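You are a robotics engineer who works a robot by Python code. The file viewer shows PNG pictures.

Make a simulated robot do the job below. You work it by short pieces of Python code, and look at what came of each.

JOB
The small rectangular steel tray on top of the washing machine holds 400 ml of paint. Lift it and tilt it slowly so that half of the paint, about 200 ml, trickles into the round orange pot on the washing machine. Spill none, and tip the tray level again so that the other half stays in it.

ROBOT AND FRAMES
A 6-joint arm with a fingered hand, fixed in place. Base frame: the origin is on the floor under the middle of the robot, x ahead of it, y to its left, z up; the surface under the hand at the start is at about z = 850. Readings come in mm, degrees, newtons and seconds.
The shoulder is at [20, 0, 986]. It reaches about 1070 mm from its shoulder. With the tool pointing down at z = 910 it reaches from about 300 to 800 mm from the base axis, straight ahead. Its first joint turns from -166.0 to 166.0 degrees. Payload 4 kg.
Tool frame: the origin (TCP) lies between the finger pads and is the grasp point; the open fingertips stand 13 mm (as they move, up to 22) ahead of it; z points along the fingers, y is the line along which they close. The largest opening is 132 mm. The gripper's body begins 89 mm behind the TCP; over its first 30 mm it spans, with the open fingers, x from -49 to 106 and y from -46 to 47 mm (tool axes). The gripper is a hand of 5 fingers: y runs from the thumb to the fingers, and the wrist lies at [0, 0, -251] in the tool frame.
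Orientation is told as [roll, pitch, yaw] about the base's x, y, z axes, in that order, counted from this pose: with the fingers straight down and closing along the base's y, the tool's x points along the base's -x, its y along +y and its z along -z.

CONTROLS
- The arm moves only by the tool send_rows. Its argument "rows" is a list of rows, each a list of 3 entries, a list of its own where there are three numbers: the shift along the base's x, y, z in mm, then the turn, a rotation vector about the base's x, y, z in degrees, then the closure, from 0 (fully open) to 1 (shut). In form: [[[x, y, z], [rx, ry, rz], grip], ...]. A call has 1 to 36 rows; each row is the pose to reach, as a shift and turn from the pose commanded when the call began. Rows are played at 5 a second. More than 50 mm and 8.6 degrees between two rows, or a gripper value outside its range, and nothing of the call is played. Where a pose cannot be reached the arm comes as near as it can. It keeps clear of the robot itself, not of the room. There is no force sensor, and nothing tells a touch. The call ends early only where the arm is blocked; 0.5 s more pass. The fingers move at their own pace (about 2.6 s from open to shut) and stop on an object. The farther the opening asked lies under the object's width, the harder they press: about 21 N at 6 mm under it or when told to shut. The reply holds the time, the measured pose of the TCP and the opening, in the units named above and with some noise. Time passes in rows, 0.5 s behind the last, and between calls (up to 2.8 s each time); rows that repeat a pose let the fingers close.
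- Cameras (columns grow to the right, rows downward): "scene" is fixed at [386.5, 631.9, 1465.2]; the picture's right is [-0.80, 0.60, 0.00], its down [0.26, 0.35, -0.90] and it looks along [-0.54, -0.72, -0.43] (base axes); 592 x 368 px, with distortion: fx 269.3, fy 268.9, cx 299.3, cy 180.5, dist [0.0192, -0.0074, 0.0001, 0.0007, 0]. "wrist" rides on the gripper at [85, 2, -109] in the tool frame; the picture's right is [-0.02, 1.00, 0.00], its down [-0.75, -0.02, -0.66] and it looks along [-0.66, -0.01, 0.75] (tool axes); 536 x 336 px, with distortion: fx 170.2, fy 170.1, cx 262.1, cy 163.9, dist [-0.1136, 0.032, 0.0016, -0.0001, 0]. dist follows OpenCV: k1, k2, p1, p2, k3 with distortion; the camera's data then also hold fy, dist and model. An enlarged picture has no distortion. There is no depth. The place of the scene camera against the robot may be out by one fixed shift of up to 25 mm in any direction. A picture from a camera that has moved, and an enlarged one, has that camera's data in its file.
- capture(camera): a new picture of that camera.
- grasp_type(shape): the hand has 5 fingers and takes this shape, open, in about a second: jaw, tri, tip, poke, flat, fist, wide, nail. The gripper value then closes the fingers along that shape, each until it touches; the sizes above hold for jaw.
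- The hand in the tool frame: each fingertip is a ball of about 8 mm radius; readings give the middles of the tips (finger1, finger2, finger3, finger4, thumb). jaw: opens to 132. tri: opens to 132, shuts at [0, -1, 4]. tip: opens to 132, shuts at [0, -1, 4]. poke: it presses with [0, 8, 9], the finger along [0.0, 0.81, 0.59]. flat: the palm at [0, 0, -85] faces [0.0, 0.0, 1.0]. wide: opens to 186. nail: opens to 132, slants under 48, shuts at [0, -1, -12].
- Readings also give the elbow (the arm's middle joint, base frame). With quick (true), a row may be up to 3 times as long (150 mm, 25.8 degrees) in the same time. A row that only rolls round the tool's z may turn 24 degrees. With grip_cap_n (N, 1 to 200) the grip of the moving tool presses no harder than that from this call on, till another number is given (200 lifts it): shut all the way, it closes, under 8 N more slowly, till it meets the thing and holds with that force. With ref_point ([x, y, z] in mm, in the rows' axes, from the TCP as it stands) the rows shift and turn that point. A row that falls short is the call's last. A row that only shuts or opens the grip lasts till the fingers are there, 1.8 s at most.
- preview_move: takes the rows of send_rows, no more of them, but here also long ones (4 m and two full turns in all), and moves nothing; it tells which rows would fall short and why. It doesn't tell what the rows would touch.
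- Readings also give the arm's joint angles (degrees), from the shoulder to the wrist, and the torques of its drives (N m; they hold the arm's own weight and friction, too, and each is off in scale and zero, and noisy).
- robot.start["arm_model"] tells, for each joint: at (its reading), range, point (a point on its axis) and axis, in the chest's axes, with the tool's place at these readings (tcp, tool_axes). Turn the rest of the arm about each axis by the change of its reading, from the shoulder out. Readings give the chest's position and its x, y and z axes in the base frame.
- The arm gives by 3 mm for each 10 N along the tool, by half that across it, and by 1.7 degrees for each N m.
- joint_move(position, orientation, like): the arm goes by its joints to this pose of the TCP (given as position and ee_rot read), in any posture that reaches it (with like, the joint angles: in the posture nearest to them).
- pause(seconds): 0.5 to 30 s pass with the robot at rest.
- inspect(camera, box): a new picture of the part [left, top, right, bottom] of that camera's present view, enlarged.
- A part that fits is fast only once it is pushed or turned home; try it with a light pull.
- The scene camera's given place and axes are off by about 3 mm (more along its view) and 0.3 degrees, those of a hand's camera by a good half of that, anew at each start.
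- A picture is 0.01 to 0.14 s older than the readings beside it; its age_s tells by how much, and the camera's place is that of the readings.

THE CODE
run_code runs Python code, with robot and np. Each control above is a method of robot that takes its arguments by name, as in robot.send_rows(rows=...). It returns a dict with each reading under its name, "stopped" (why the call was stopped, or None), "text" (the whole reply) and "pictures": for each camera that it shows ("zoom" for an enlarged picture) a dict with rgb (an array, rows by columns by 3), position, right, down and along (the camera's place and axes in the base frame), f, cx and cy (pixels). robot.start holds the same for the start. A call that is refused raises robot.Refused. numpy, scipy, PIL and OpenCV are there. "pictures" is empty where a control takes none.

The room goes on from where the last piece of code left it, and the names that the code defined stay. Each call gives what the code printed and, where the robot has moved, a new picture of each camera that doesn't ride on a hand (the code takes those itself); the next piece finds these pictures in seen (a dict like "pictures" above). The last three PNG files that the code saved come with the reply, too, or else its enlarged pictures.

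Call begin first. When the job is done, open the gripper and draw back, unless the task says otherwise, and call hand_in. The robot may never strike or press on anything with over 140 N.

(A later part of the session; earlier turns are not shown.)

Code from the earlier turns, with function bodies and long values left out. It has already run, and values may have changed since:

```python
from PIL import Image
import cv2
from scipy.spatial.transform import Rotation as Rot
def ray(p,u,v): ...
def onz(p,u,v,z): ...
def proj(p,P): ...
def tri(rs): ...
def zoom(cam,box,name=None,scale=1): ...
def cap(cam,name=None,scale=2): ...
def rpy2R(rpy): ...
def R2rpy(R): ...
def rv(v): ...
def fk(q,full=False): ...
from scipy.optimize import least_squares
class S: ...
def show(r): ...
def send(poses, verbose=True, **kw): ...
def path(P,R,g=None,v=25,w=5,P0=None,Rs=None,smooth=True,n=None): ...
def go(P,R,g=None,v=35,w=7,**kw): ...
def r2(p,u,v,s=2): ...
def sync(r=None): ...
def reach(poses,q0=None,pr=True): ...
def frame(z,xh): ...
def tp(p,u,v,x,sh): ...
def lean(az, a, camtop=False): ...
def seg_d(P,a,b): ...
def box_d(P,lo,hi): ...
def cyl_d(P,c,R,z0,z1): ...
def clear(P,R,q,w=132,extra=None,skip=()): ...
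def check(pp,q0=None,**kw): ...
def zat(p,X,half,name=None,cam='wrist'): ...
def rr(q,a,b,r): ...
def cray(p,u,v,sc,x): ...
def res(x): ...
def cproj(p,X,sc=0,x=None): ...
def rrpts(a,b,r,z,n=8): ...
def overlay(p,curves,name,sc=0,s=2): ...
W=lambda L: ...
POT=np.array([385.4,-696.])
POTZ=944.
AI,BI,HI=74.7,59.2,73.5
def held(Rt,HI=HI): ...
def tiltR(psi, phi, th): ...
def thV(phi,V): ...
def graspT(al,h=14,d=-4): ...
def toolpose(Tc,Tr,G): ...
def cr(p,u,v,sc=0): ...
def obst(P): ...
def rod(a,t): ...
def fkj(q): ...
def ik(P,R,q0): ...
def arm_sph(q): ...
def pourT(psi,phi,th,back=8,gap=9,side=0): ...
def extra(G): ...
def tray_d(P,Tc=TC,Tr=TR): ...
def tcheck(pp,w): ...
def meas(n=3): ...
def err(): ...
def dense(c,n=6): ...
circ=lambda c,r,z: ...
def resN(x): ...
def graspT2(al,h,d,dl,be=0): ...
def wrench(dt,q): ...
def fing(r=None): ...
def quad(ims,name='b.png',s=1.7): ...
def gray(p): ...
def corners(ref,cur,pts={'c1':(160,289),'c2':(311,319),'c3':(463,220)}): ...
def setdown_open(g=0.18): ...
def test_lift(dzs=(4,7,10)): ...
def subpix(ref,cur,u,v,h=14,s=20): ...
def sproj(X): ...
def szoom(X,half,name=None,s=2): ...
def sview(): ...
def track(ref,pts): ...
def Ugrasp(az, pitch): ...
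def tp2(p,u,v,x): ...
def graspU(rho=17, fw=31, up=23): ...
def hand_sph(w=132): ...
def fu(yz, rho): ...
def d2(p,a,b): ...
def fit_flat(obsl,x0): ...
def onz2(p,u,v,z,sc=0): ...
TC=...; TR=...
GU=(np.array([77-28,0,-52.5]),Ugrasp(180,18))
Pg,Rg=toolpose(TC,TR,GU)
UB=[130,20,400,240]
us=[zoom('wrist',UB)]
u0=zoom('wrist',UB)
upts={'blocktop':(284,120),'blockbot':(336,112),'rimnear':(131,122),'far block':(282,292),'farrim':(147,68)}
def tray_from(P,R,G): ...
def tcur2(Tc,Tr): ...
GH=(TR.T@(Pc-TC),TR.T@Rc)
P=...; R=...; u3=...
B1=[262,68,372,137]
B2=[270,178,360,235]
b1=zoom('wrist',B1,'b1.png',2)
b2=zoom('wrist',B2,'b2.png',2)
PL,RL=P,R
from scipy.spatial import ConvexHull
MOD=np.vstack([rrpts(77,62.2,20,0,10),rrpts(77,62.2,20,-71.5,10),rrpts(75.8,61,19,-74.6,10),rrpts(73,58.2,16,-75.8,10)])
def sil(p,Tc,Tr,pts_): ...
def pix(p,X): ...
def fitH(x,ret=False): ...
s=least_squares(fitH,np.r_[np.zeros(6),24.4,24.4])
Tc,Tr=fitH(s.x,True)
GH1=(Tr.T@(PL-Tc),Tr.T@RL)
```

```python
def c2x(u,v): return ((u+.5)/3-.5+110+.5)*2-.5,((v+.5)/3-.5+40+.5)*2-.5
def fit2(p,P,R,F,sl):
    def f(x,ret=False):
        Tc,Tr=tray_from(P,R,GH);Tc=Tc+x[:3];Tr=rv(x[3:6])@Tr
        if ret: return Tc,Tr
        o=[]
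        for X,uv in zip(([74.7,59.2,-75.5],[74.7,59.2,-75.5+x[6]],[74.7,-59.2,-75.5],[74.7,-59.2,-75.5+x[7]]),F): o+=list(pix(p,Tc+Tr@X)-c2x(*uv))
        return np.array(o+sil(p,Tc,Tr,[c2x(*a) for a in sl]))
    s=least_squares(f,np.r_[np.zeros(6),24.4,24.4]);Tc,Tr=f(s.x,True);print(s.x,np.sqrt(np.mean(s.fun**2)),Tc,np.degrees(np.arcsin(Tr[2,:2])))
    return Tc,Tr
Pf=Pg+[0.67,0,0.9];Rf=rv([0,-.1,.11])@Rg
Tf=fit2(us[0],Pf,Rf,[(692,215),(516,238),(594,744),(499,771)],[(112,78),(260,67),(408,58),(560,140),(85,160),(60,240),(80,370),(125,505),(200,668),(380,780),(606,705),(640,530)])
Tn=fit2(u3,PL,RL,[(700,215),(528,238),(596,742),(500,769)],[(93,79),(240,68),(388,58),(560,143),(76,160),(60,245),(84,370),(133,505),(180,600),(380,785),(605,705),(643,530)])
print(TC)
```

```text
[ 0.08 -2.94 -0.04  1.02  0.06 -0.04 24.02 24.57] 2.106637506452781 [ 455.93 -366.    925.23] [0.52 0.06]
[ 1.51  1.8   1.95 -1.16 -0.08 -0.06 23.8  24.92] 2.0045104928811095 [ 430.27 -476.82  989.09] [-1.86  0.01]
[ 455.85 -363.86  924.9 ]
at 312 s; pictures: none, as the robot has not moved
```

```python
GH=GH1;EX=extra(GH)
PSI,PHI=-112,165
def tpath(A,B,n,smooth=True):
    # interpolate tray poses, return tool poses
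    d=Rot.from_matrix(B[1]@A[1].T).as_rotvec(degrees=True);ss=np.arange(1,n+1)/n
    if smooth: ss=(1-np.cos(np.pi*ss))/2
    return [(*toolpose(A[0]+(B[0]-A[0])*s,rv(d*s)@A[1],GH),1.0) for s in ss]
A=tray_from(S.P,S.R,GH)
B=pourT(PSI,PHI,20,back=95,gap=-50)
print(A[0],B[0])
pp=tpath(A,B,36)
if check(pp,w=44,extra=EX):
    send(pp);P,R=err();print(fing())
    u4=zoom('wrist',UB,'u4.png',2);print({k:subpix(gray(u3),gray(u4),u,v,h=9,s=14) for k,(u,v) in upts.items()})
    Tc,Tr=tray_from(P,R,GH)
    overlay(u4,tcur2(Tc,Tr)[:1],'u4.png')
    z14=szoom(Tc+[0,-30,-30],55);overlay(z14,tcur2(Tc,Tr)[:1],'z14.png',1)
```

```text
[ 430.28 -474.73  989.22] [ 486.87 -545.88  995.51]
min margin 15.4 end [  24.34   36.99    0.     98.12   48.58   14.63 -130.55]
{'pot': 36, 'top': 37, 'pipeL': 183, 'tap': 200, 'pipeR': 250}
t 319.0 pos [497.2, -486.4, 962.4] rot [-50.8, -5.0, -8.0] w 35.7 stop None
  q [24.3, 37.1, 0.0, 97.8, 49.0, 14.8, -130.4] tq [0.49, -30.99, -2.05, -9.05, 3.12, -1.67, -0.16]
err [-0.26 -1.04  1.  ] [-0.26 -0.08 -0.36] tq [  0.39 -31.38  -1.32  -9.38   3.04  -1.6   -0.06]
(35.7, [29.5, 29.9, 30.3, 28.9, -16.6], [5.6, 6.0, 6.2, 6.3, -1.9])
{'blocktop': (4.78, 10.69), 'blockbot': (0.95, 3.08), 'rimnear': (6.89, 14.0), 'far block': (10.78, -5.06), 'farrim': (-8.87, -14.0)}
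at 321 s; pictures: scene, u4.png, z14.png
```

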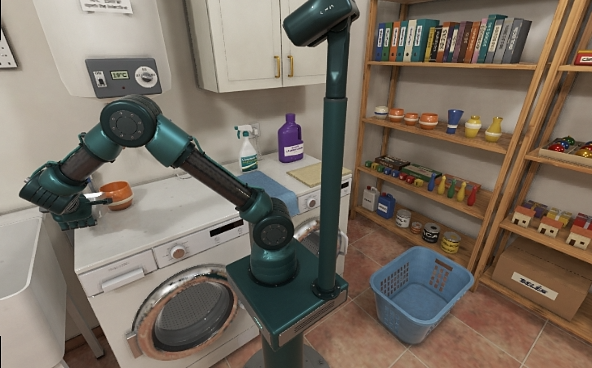

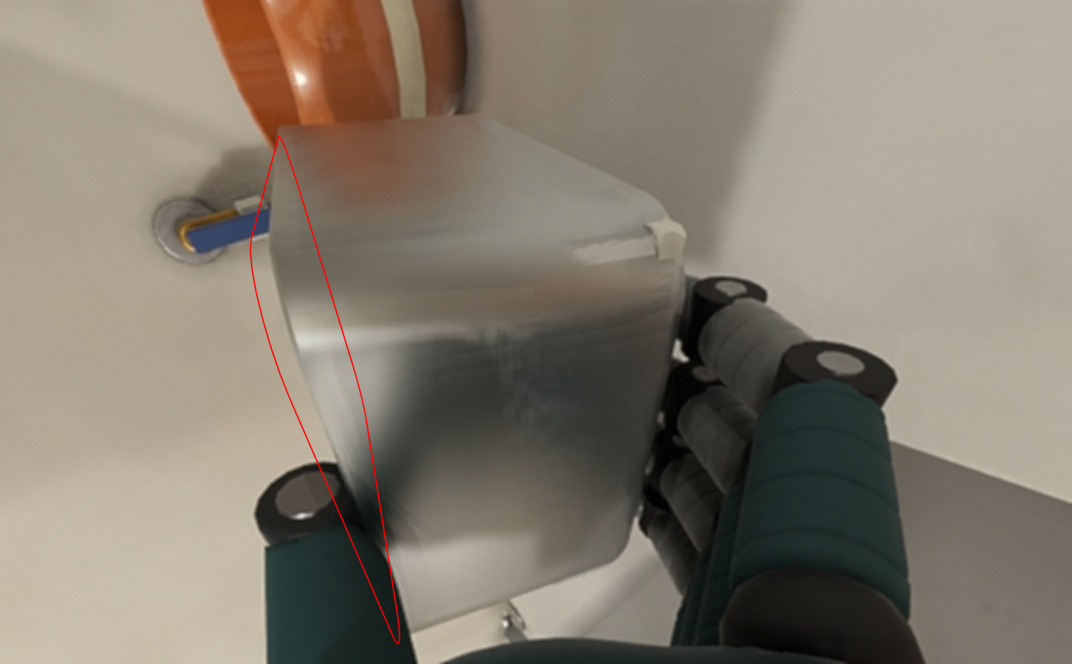

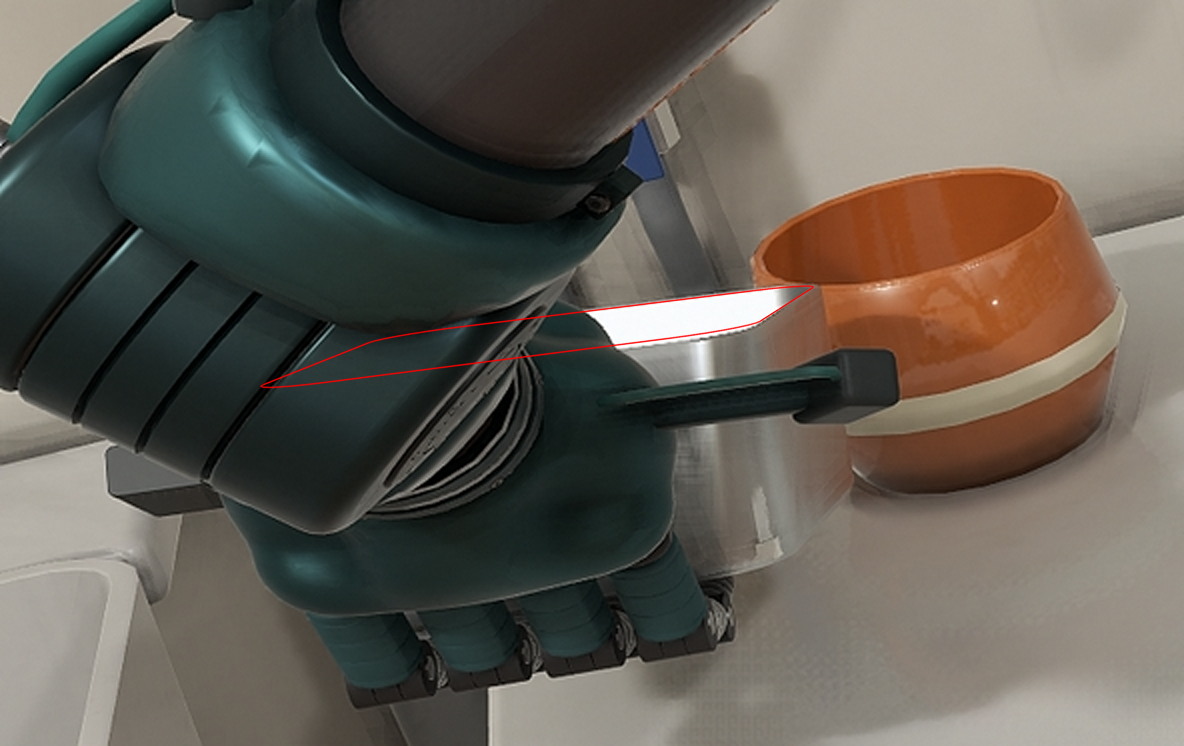

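```python
from scipy.ndimage import map_coordinates,gaussian_filter
def campose(p,P,R):
    # camera in the tool frame is fixed: rebuild it from the given tool pose
    q_=dict(p);q_['position']=P+R@CAMP;q_['right'],q_['down'],q_['along']=(R@CAMR).T;return q_
Cw=np.array([u3['right'],u3['down'],u3['along']]).T
uu,_,vt=np.linalg.svd(Cw);Cw=uu@vt
print(RL.T@(np.array(u3['position'])-PL),RL.T@Cw)
CAMP=np.array([85,2,-109.]);CAMR=RL.T@Cw
CAMP=RL.T@(np.array(u3['position'])-PL)
I3=np.eye(3)
def hull_uv(p,Tc,Tr):
    uv=cproj(p,MOD@Tr.T+Tc);h=ConvexHull(uv);return uv[h.vertices],h.equations
def track_tray(p,G0,name=None):
    pc=campose(p,np.zeros(3),I3);Tc0,Tr0=tray_from(np.zeros(3),I3,G0)
    im=gaussian_filter(p['rgb'].astype(float),(1,1,0));x=np.zeros(6)
    pose=lambda x:(Tc0+x[:3],rv(x[3:])@Tr0)
    for rng in (12,6,3):
        hv,eq=hull_uv(pc,*pose(x));E=[]
        for a,b in zip(hv,np.roll(hv,-1,0)):
            L=np.linalg.norm(b-a)
            if L<6: continue
            t=(b-a)/L;n=np.array([t[1],-t[0]])
            for s in np.arange(3,L-2,4):
                c=a+t*s
                if c[0]<210 and c[1]>222: continue      # thumb
                if c[0]>318 and c[1]<262: continue      # block corner and fingers
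                if c[0]>270 and c[1]>280: continue
                d=np.arange(-rng,rng+.01,.25)
                pr=np.mean([[map_coordinates(im[...,k],[c[1]+n[1]*d+t[1]*o,c[0]+n[0]*d+t[0]*o],order=1) for k in range(3)] for o in (-2,0,2)],0)
                g=np.linalg.norm(pr[:,4:]-pr[:,:-4],axis=0);g=g*np.exp(-(d[2:-2]/rng)**2*.5);i=g.argmax()
                if g[i]>3: E.append(c+n*d[i+2])
        E=np.array(E)
        def f(x):
            _,eq=hull_uv(pc,*pose(x));return np.r_[(E@eq[:,:2].T+eq[:,2]).max(1),x[:3]/4,x[3:]/4]
        s=least_squares(f,x,loss='cauchy',f_scale=.7,diff_step=None,x_scale=1);x=s.x
    Tc,Tr=pose(x)
    if name:
        im2=cv2.resize(p['rgb'],None,fx=2,fy=2,interpolation=cv2.INTER_CUBIC);hv,_=hull_uv(pc,Tc,Tr)
        cv2.polylines(im2,[np.round(((hv+.5)*2-.5)*16).astype(np.int32)],True,(255,0,0),1,cv2.LINE_AA,4)
        for e in E: cv2.circle(im2,tuple(np.round(e*2+.5).astype(int).tolist()),1,(0,0,255),-1)
        Image.fromarray(im2).save(name)
    return (Tr.T@(-Tc),Tr.T),len(E),np.median(np.abs(s.fun[:-6]))
def gdesc(G):
    d=Rot.from_matrix(G[1]@Ugrasp(180,18).T).as_rotvec(degrees=True);return G[0].round(1),d.round(2)
print('GH1',gdesc(GH1))
for nm,p in (('flat',us[0]),('closed',u0),('u3',u3),('u4',u4)):
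    G_,n,e=track_tray(p,GH1 if nm!='flat' else GU,'t_'+nm+'.png' if nm in('flat','u4') else None);print(nm,gdesc(G_),n,round(e,2))
print('flat truth',gdesc((TR.T@(Pf-TC),TR.T@Rf)))
```

```text
[  84.27    3.39 -110.98] [[-0.02 -0.75 -0.66]
 [ 1.   -0.02 -0.01]
 [-0.   -0.66  0.75]]
GH1 (array([ 46.6,   0.8, -52.6]), array([ 0.34, -2.  ,  0.09]))
flat (array([ 46.9,   1. , -52.2]), array([-0.1 , -0.04,  0.34])) 97 0.2
closed (array([ 46. ,   1. , -52.4]), array([-0.01, -2.2 ,  0.5 ])) 97 0.22
u3 (array([ 46.2,   1. , -52.3]), array([-0.15, -2.14,  0.51])) 95 0.05
u4 (array([ 46.6,   0.7, -51.4]), array([ 0.18, -3.02,  1.15])) 98 0.21
flat truth (array([ 49. ,  -0.7, -51.6]), array([-0.1 , -0.  ,  0.11]))
at 321 s; pictures: t_flat.png, t_u4.png
```

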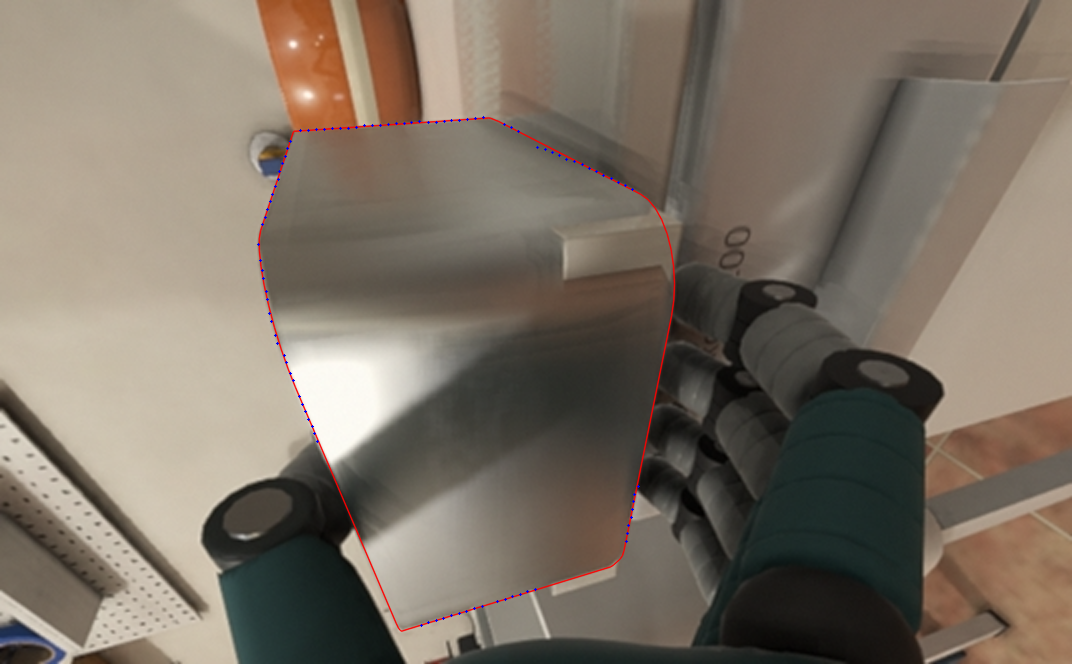

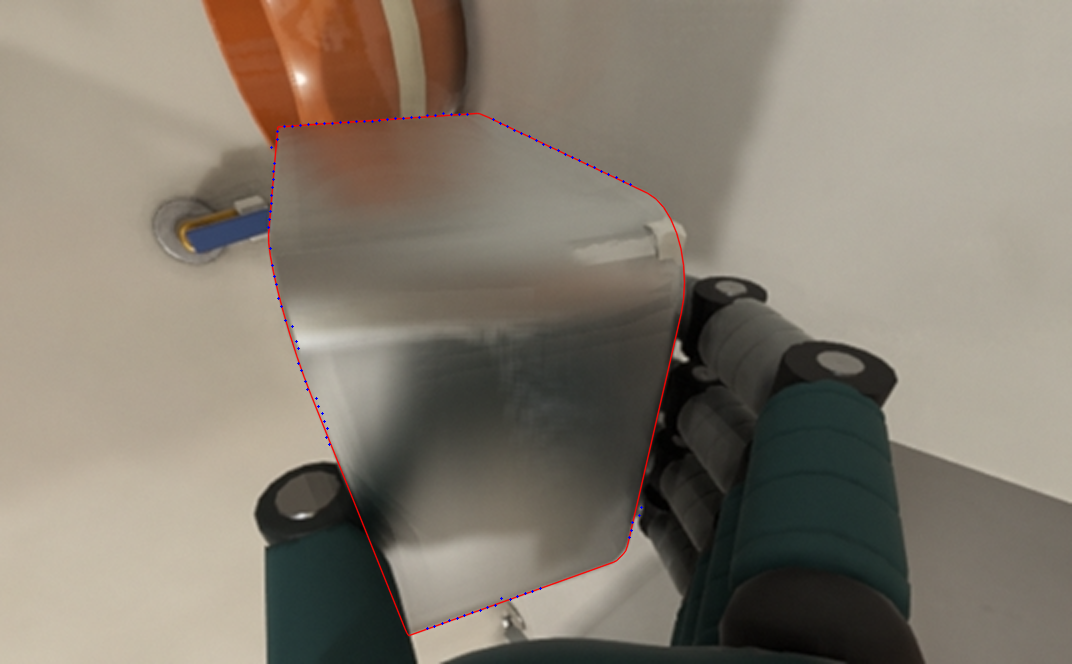

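```python
GH,_,_=track_tray(u4,GH1);EX=extra(GH)
def PT(th,back=12,gap=9): return pourT(PSI,PHI,th,back=back,gap=gap,side=-8)
A=tray_from(S.P,S.R,GH);B=PT(20,95,14);C=PT(22,12,12);D_=PT(27)
pp=tpath(A,B,16)+tpath(B,C,20);pq=tpath(C,D_,20)
def status(name=None):
    global GH
    P,R=meas(2);p=zoom('wrist',UB);G_,n,e=track_tray(p,GH,name);Tc,Tr=tray_from(P,R,G_)
    th=np.degrees(np.arccos(Tr[2,2]));ph=np.degrees(np.arctan2(-Tr[2,1],-Tr[2,0]));lip=Tc+Tr@[-AI,BI,0]
    print('t',S.last['time'],'G',gdesc(G_),n,round(e,2),'tilt %.2f phi %.1f holds %.0f'%(th,ph,held(Tr)),'lip',(lip-[*POT,POTZ]).round(1),fing()[:2])
    return G_,Tc,Tr,p
if check(pp+pq,w=44,extra=EX,skip=('pot',)):
    print(min(clear(P,R,np.array(S.last['joint angles']),w=44,extra=EX)['pot'] for P,R,g in pp+pq))
    send(pp);send(pq)
    G_,Tc,Tr,p=status()
    LB=[170,20,330,120]
    l0=zoom('wrist',LB,'l0.png',2)
    z14=szoom([400,-680,990],45);overlay(z14,tcur2(Tc,Tr)[:1]+[(circ(POT,53.3,943.7),(0,0,255))],'z14.png',1)
```

```text
min margin 28.9 end [  36.49   31.03    0.     89.28   37.41   24.87 -143.08]
{'top': 46, 'pipeL': 93, 'tap': 131, 'panel': 140, 'knobs': 150}
8.782013048376598
t 328.3 pos [460.4, -560.6, 1028.6] rot [-47.8, -6.1, -7.2] w 35.7 stop None
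  q [34.5, 32.2, 0.0, 91.3, 41.6, 19.7, -142.3] tq [0.06, -30.6, -2.02, -11.78, 2.02, -2.0, -0.16]
t 332.6 pos [459.4, -561.8, 1035.2] rot [-42.6, -7.2, -7.8] w 35.7 stop None
  q [36.5, 31.2, 0.0, 88.7, 37.7, 25.5, -143.0] tq [0.2, -31.41, -0.91, -11.45, 1.76, -1.95, -0.13]
t 333.7 G (array([ 45.8,   0.8, -51.4]), array([ 0.21, -3.04,  1.23])) 97 0.23 tilt 27.20 phi 165.0 holds 516 lip [-3.1 13.9 76.8] (35.7, [29.5, 29.9, 29.4, 28.9, -16.6])
at 334 s; pictures: scene, l0.png, z14.png
```

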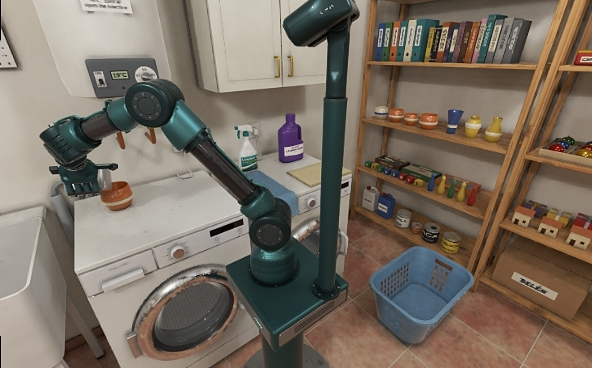

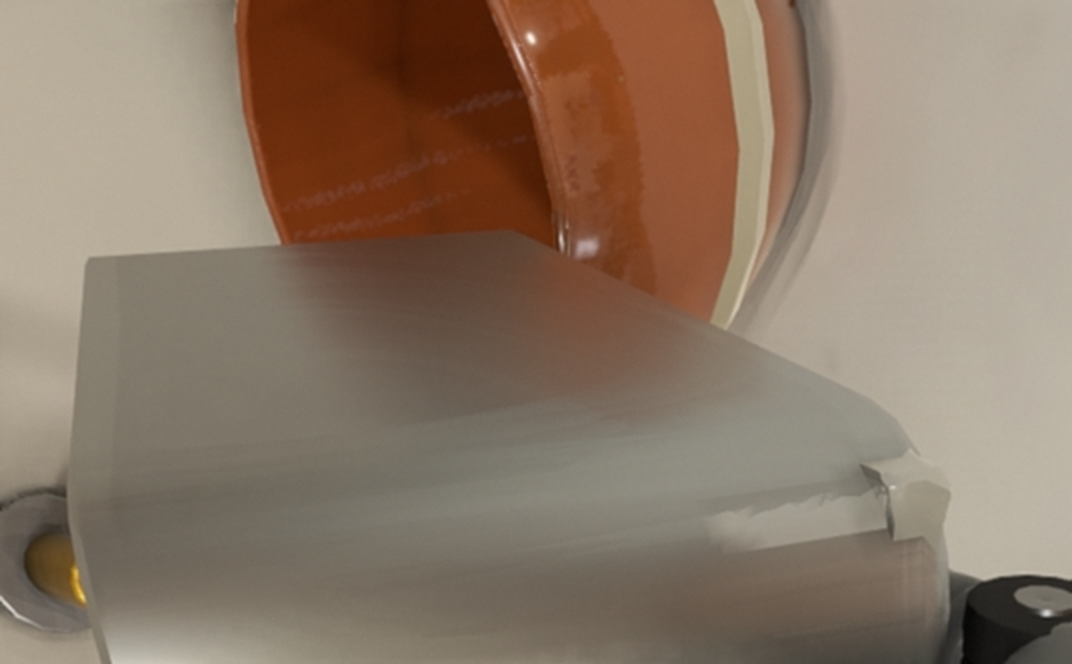

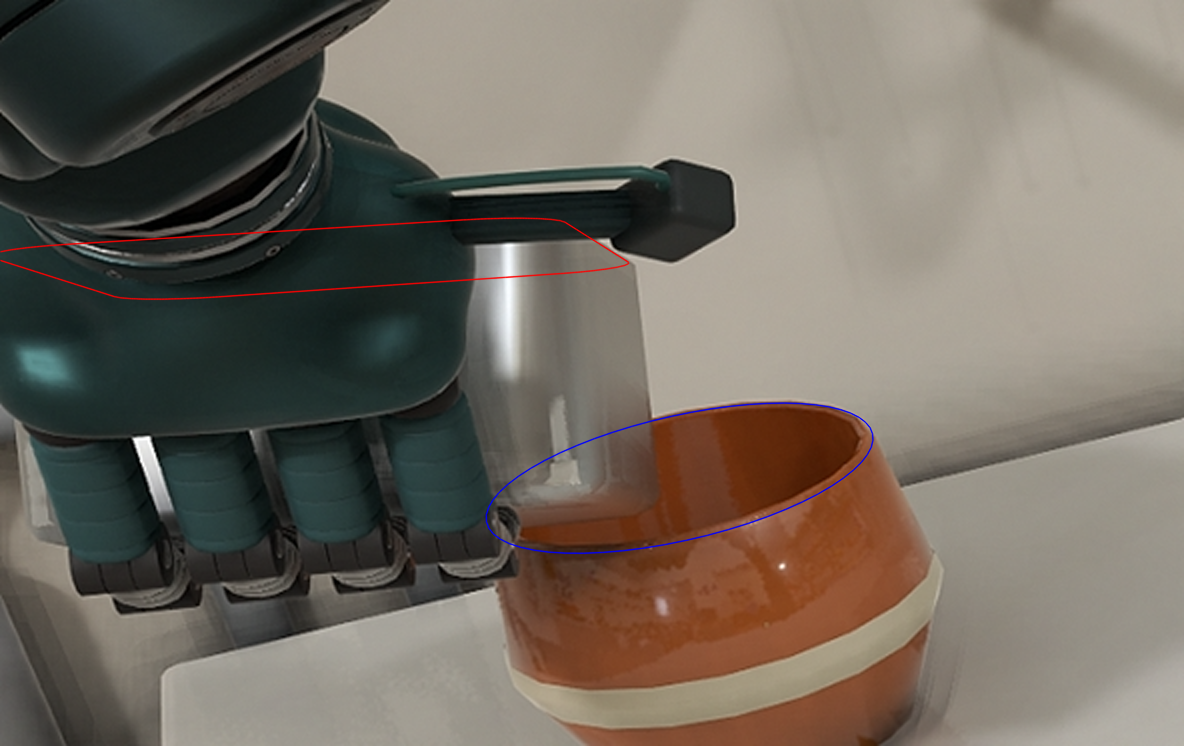

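```python
GH=G_
def tilt_to(th,rate=1.0,back=12,gap=9):
    A=tray_from(S.P,S.R,GH);B=PT(th,back,gap)
    d=np.linalg.norm(Rot.from_matrix(B[1]@A[1].T).as_rotvec(degrees=True))
    n=int(np.clip(np.ceil(d/rate*5),3,36));return send(tpath(A,B,n),verbose=False)
LB=[180,0,340,100]
SBX=[92,160,142,205]
def look(): return np.hstack([zoom('wrist',LB)['rgb'],zoom('scene',SBX)['rgb'][:336,30:560]])
ims=[]
for th in (30,31.5,33):
    tilt_to(th);G_,Tc,Tr,p=status();ims.append(look())
Image.fromarray(np.vstack(ims)).save('pour1.png')
```

```text
t 338.0 G (array([ 46.4,   0.7, -51.4]), array([ 0.23, -3.  ,  1.51])) 98 0.23 tilt 29.85 phi 164.9 holds 450 lip [-4.1 13.5 75.3] (35.7, [29.5, 29.9, 29.4, 28.9, -16.6])
Traceback (most recent call last):
  File "code70", line 11, in <module>
    tilt_to(th);G_,Tc,Tr,p=status();ims.append(look())
                                               ~~~~^^
  File "code70", line 8, in look
    def look(): return np.hstack([zoom('wrist',LB)['rgb'],zoom('scene',SBX)['rgb'][:336,30:560]])
                       ~~~~~~~~~^^^^^^^^^^^^^^^^^^^^^^^^^^^^^^^^^^^^^^^^^^^^^^^^^^^^^^^^^^^^^^^^^
ValueError: all the input array dimensions except for the concatenation axis must match exactly, but along dimension 0, the array at index 0 has size 332 and the array at index 1 has size 336
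at 338 s; pictures: scene, 462_zoom.png, 463_zoom.png, 464_zoom.png
```

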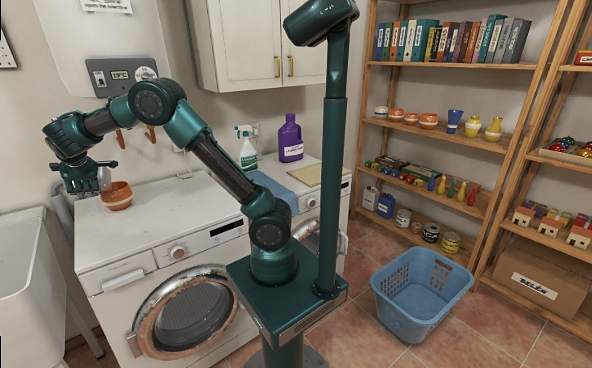

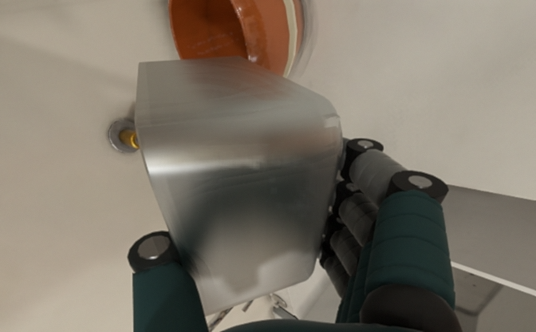

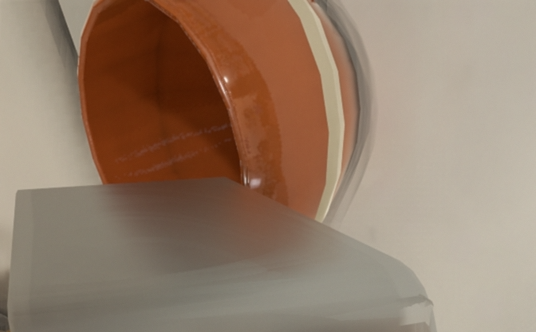

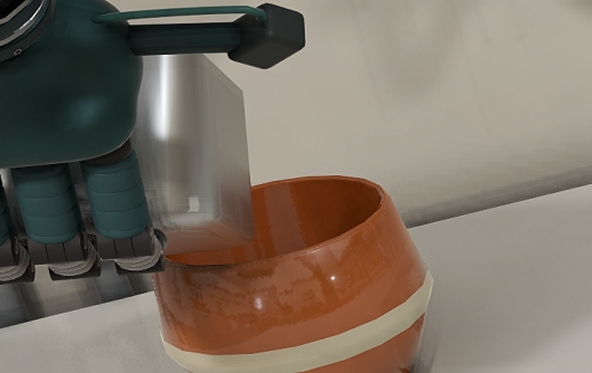

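```python
LB=[165,0,325,100]
def look(): return np.hstack([zoom('wrist',LB)['rgb'][:330],zoom('scene',SBX)['rgb'][:330,30:560]])
ims=[]
for th in (31.5,33,34):
    tilt_to(th);G_,Tc,Tr,p=status();ims.append(look())
Image.fromarray(np.vstack(ims)).save('pour1.png')
```

```text
t 344.1 G (array([ 46.5,   0.7, -51.5]), array([ 0.28, -3.05,  1.48])) 97 0.23 tilt 31.66 phi 164.7 holds 409 lip [-4.1 11.8 73.6] (35.7, [29.5, 29.9, 29.2, 28.9, -16.6])
t 347.4 G (array([ 46.8,   0.6, -51.5]), array([ 0.28, -3.2 ,  1.62])) 98 0.2 tilt 32.67 phi 165.4 holds 393 lip [-3.9 12.3 73.1] (35.3, [29.5, 29.9, 29.3, 28.9, -16.6])
t 350.2 G (array([ 46.8,   0.7, -51.5]), array([ 0.21, -3.24,  1.59])) 98 0.22 tilt 33.55 phi 165.3 holds 376 lip [-4.2 13.4 73.5] (35.1, [29.5, 29.9, 29.3, 28.9, -16.6])
at 351 s; pictures: scene, pour1.png
```

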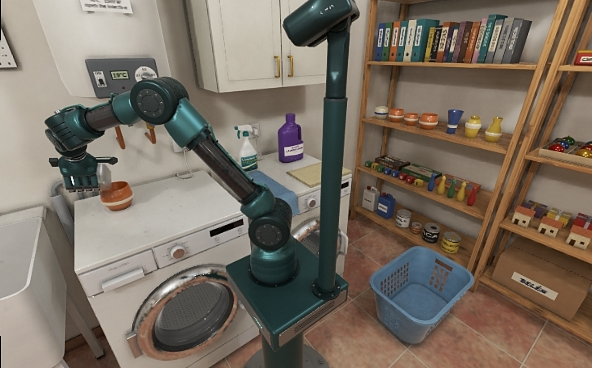

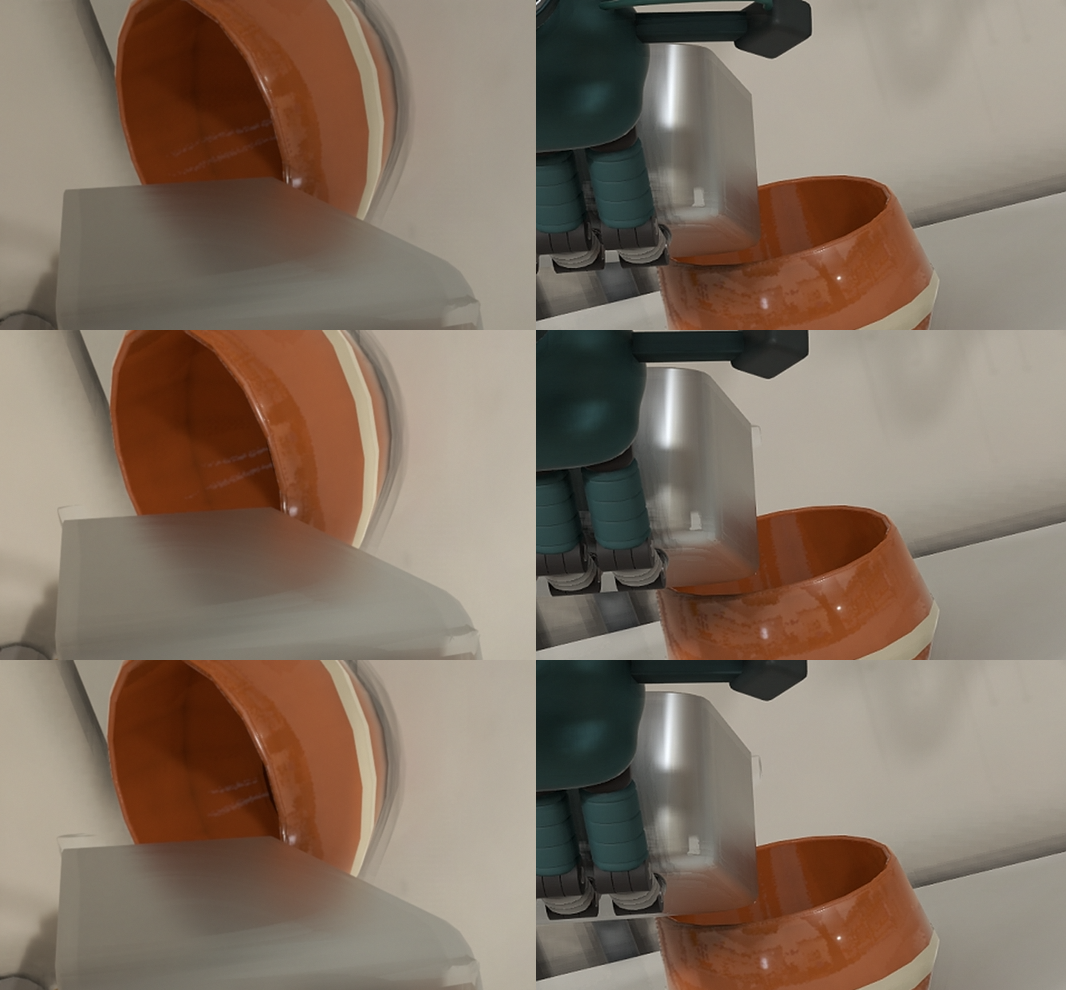

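```python
A=tray_from(S.P,S.R,GH);B=PT(33.7,back=-16,gap=9)
send(tpath(A,B,9),verbose=False)
G_,Tc,Tr,p=status();print('bottom corner',Tc+Tr@[-77,62,-76]-[*POT,POTZ])
zoom('wrist',[175,20,285,88],'l1.png',2);zoom('scene',[98,165,136,200],'l2.png',2)
```

```text
t 356.8 G (array([ 46.8,   0.6, -51.7]), array([ 0.38, -3.19,  1.59])) 100 0.21 tilt 33.64 phi 165.0 holds 372 lip [-14.3 -11.6  72.7] (35.5, [29.5, 29.9, 28.8, 28.9, -16.6])
bottom corner [-1.   25.83  7.84]
at 357 s; pictures: scene, l1.png, l2.png
```

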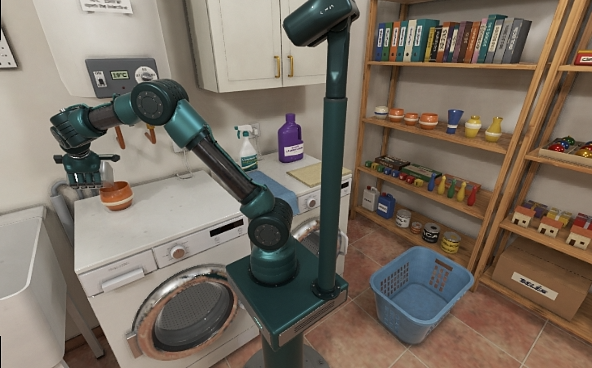

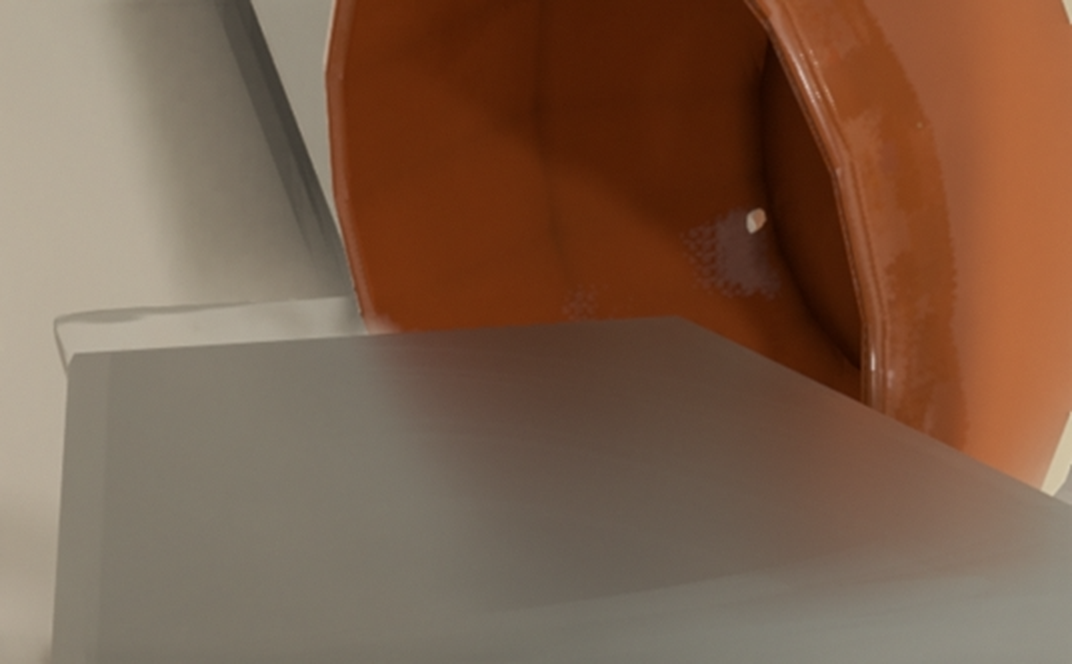

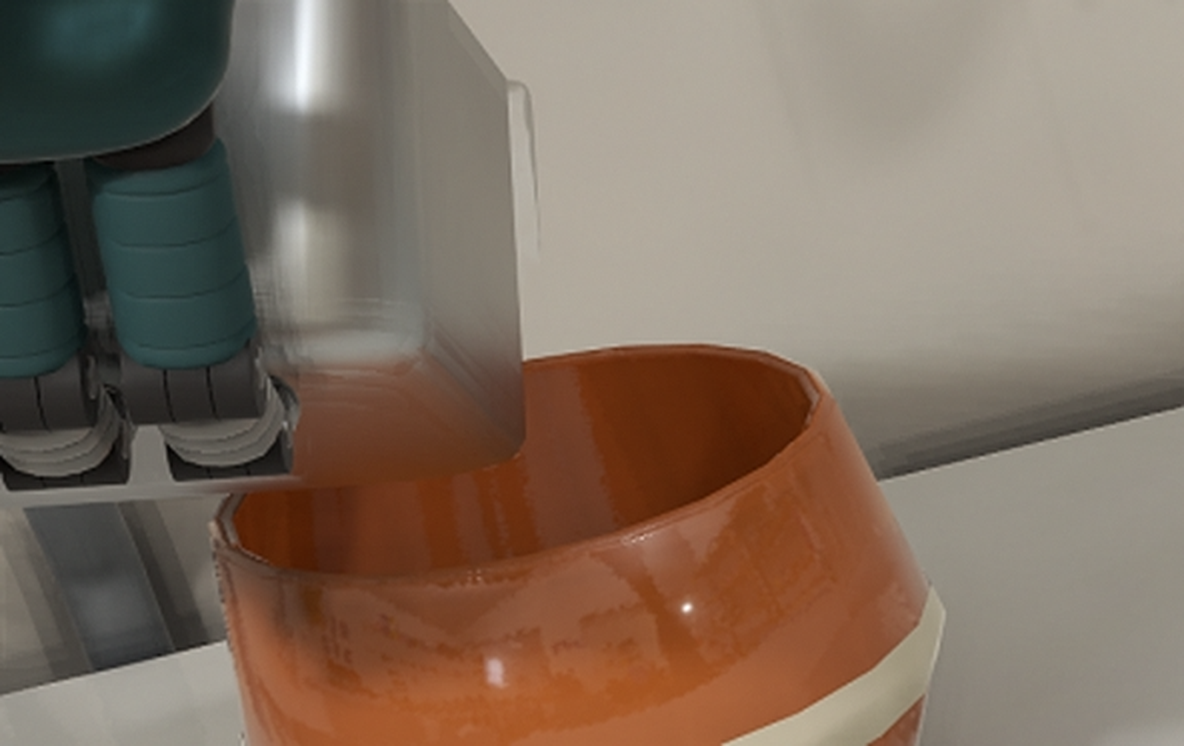

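```python
GH=G_
LB=[175,10,305,92];SBX=[96,163,140,203]
def bk(th): return -76*np.sin(np.radians(th))/2+5
ims=[]
for th in (35,36.5,38):
    tilt_to(th,rate=0.6,back=bk(th),gap=8);G_,Tc,Tr,p=status();ims.append(look())
Image.fromarray(np.vstack(ims)).save('pour2.png')
```

```text
t 364.4 G (array([ 46.8,   0.6, -51.7]), array([ 0.31, -3.21,  1.68])) 100 0.22 tilt 34.95 phi 165.0 holds 349 lip [-12.3 -13.2  71.4] (35.4, [29.5, 29.9, 28.8, 28.9, -16.6])
t 368.6 G (array([ 46.8,   0.6, -51.7]), array([ 0.38, -3.25,  1.73])) 100 0.24 tilt 36.33 phi 165.1 holds 327 lip [-13.7 -13.5  70.3] (35.4, [29.5, 29.9, 28.8, 28.9, -16.6])
t 372.9 G (array([ 46.8,   0.5, -51.7]), array([ 0.39, -3.29,  1.69])) 100 0.2 tilt 37.89 phi 165.3 holds 304 lip [-15.  -15.5  69.7] (35.4, [29.5, 29.9, 28.8, 28.9, -16.6])
at 373 s; pictures: scene, pour2.png
```

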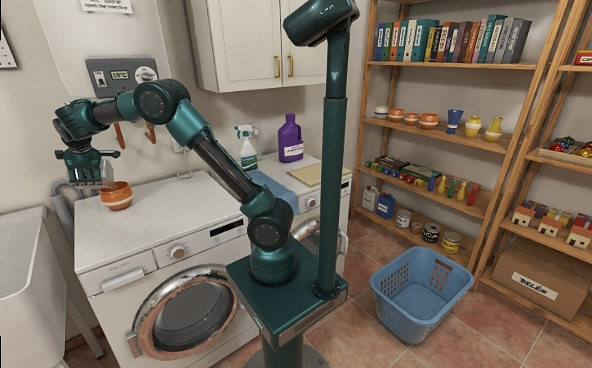

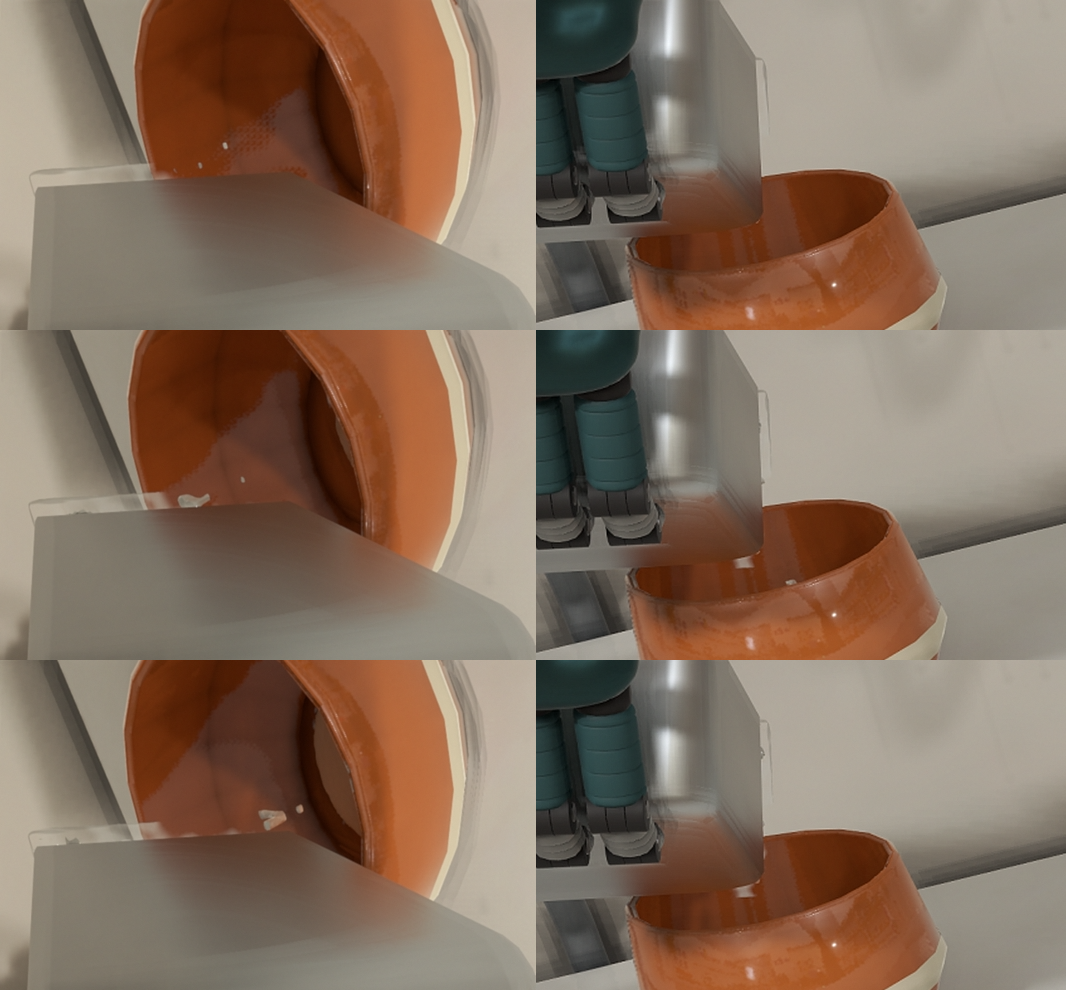

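```python
GH=G_
pz1=zoom('wrist',[200,5,300,75],'pz1.png',2)
sz=zoom('scene',[75,170,160,225],'sz.png',2)
Pm,Rm=meas(1)
```

```text
at 378 s; pictures: scene, pz1.png, sz.png
```

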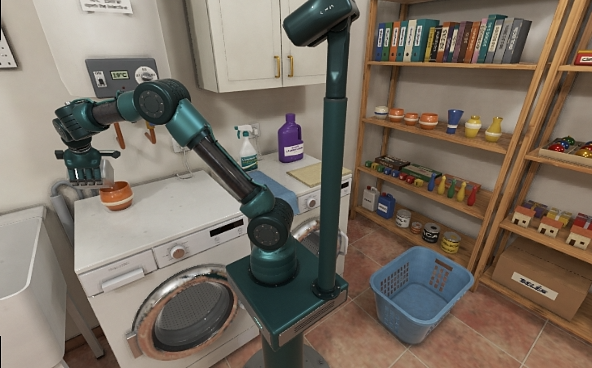

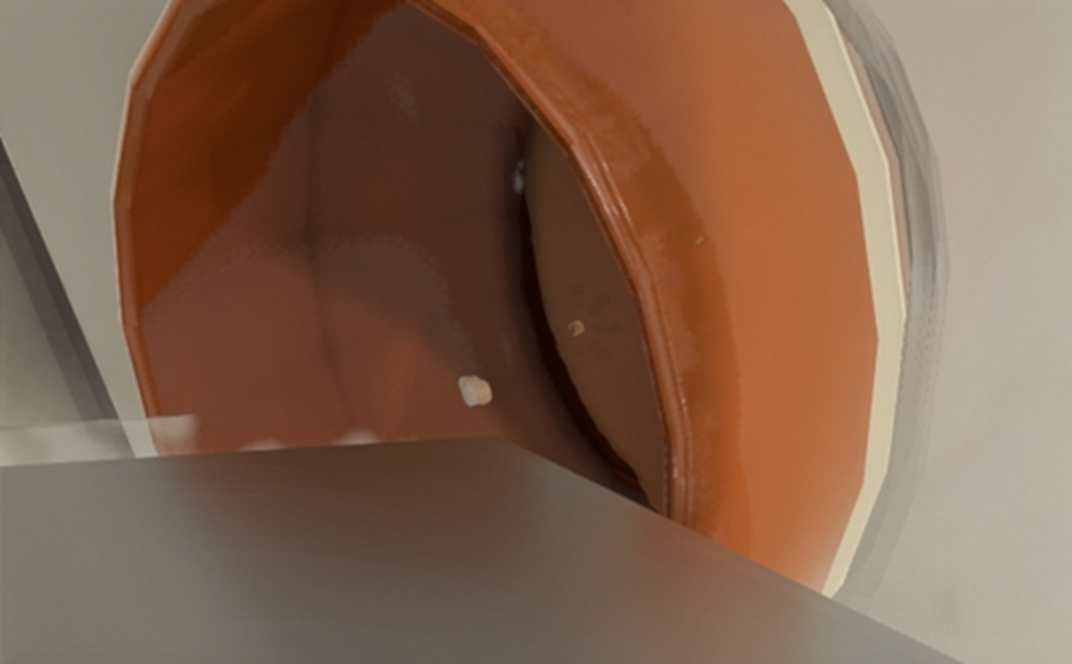

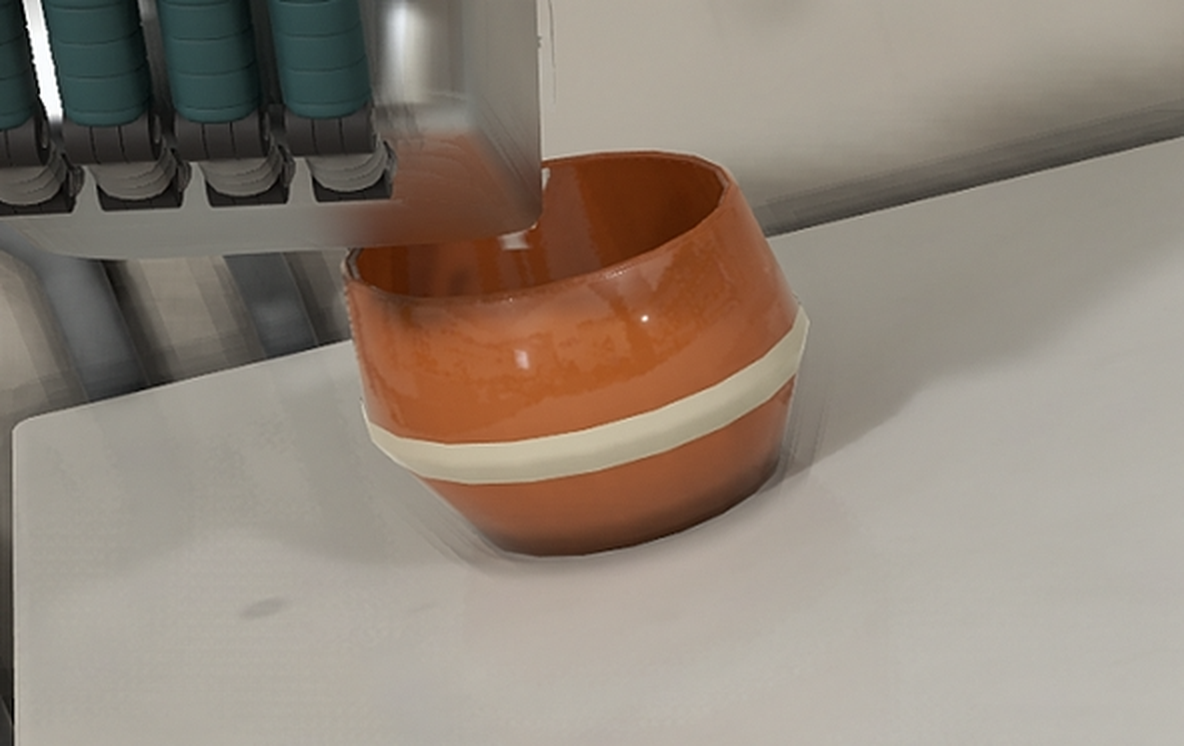

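```python
def poolfit(p,L,r=None):
    def f(x): return [np.linalg.norm(onz2(p,u,v,x[0])[:2]-POT)-(x[1] if r is None else r) for u,v in L]
    s=least_squares(f,[865,35]);return s.x.round(1),np.round(s.fun,1)
print(poolfit(pz1,[(527,150),(528,200),(537,270),(555,340),(590,415),(630,465),(650,500)]))
ims=[]
for th in (40,42,44):
    tilt_to(th,rate=0.5,back=bk(th),gap=8);G_,Tc,Tr,p=status();GH=G_;ims.append(look())
Image.fromarray(np.vstack(ims)).save('pour3.png')
```

```text
(array([816.3,  59.2]), array([ 0.5,  0.4,  0.3,  0.3, -0.3, -1.8,  0.6]))
t 385.9 G (array([ 46.9,   0.4, -51.9]), array([ 0.59, -3.55,  2.23])) 101 0.23 tilt 39.68 phi 165.0 holds 277 lip [-16.9 -15.1  67.6] (35.0, [29.5, 29.9, 28.8, 29.5, -16.6])
t 392.0 G (array([ 47.1,   0.5, -51.8]), array([ 0.31, -3.66,  2.45])) 103 0.24 tilt 41.86 phi 165.3 holds 250 lip [-16.1 -15.3  64.4] (34.6, [29.5, 28.6, 28.8, 29.5, -16.6])
t 398.1 G (array([ 47.1,   0.4, -51.9]), array([ 0.44, -3.8 ,  2.41])) 102 0.2 tilt 43.96 phi 164.5 holds 221 lip [-17.  -17.   62.5] (34.6, [29.5, 28.6, 28.8, 29.5, -16.6])
at 398 s; pictures: scene, pour3.png
```

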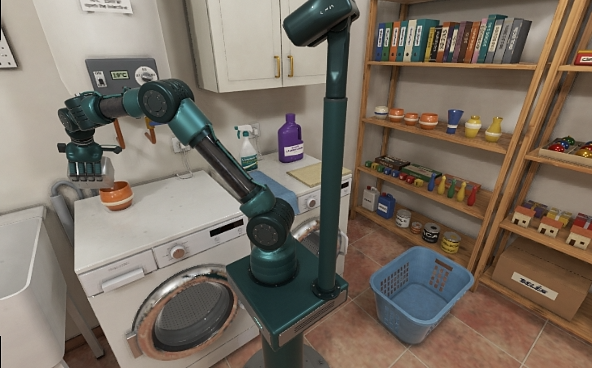

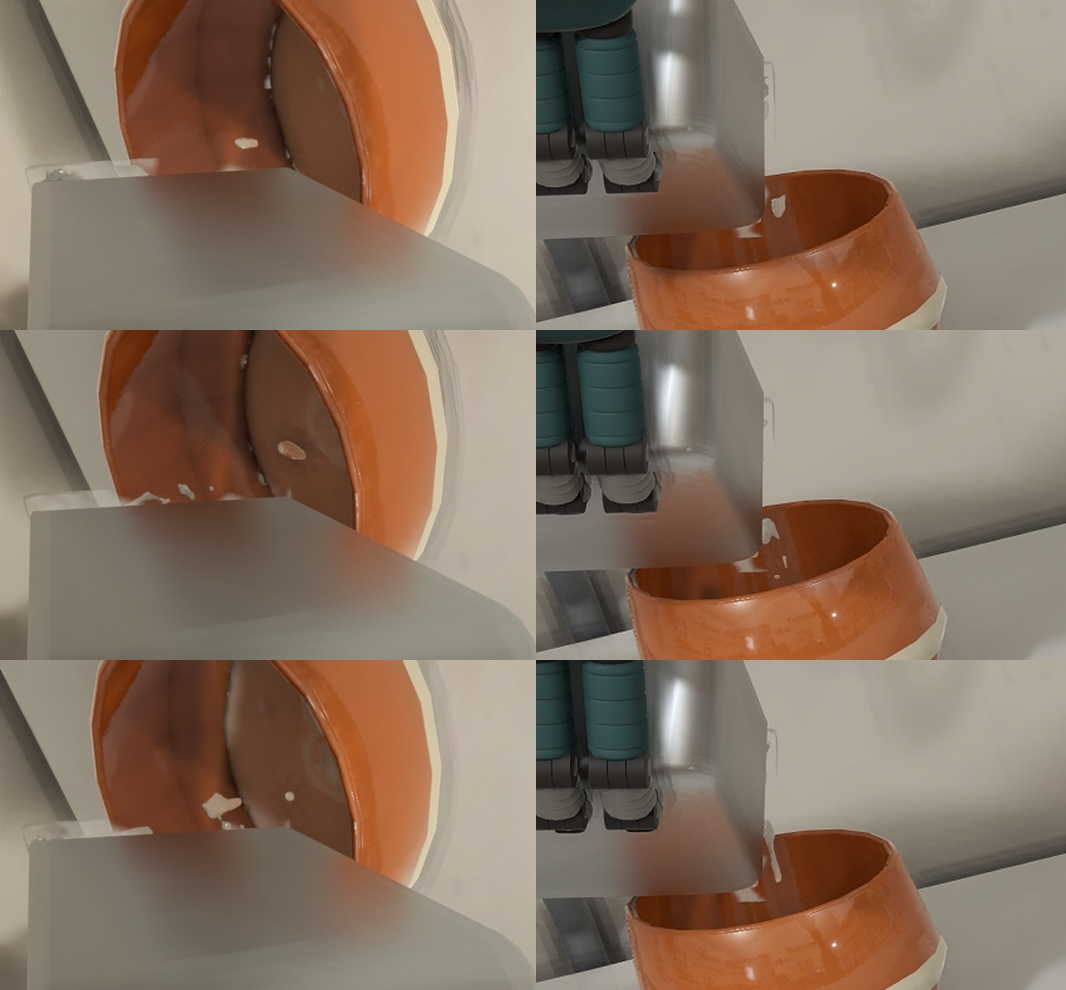

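```python
t_stop=S.last['time']
r=tilt_to(34,rate=2.5,back=bk(34),gap=8);print('back at',r['time'])
ims=[]
for s_ in (1,6,10):
    robot.pause(seconds=s_);ims.append(look())
G_,Tc,Tr,p=status();GH=G_
Image.fromarray(np.vstack(ims)).save('pour4.png')
```

```text
back at 405.5
t 423.8 G (array([ 47. ,   0.4, -52.1]), array([ 0.51, -3.82,  1.94])) 102 0.22 tilt 34.11 phi 164.1 holds 359 lip [-12.4 -12.7  70.5] (34.9, [29.5, 28.6, 28.8, 29.4, -16.5])
at 424 s; pictures: scene, pour4.png
```

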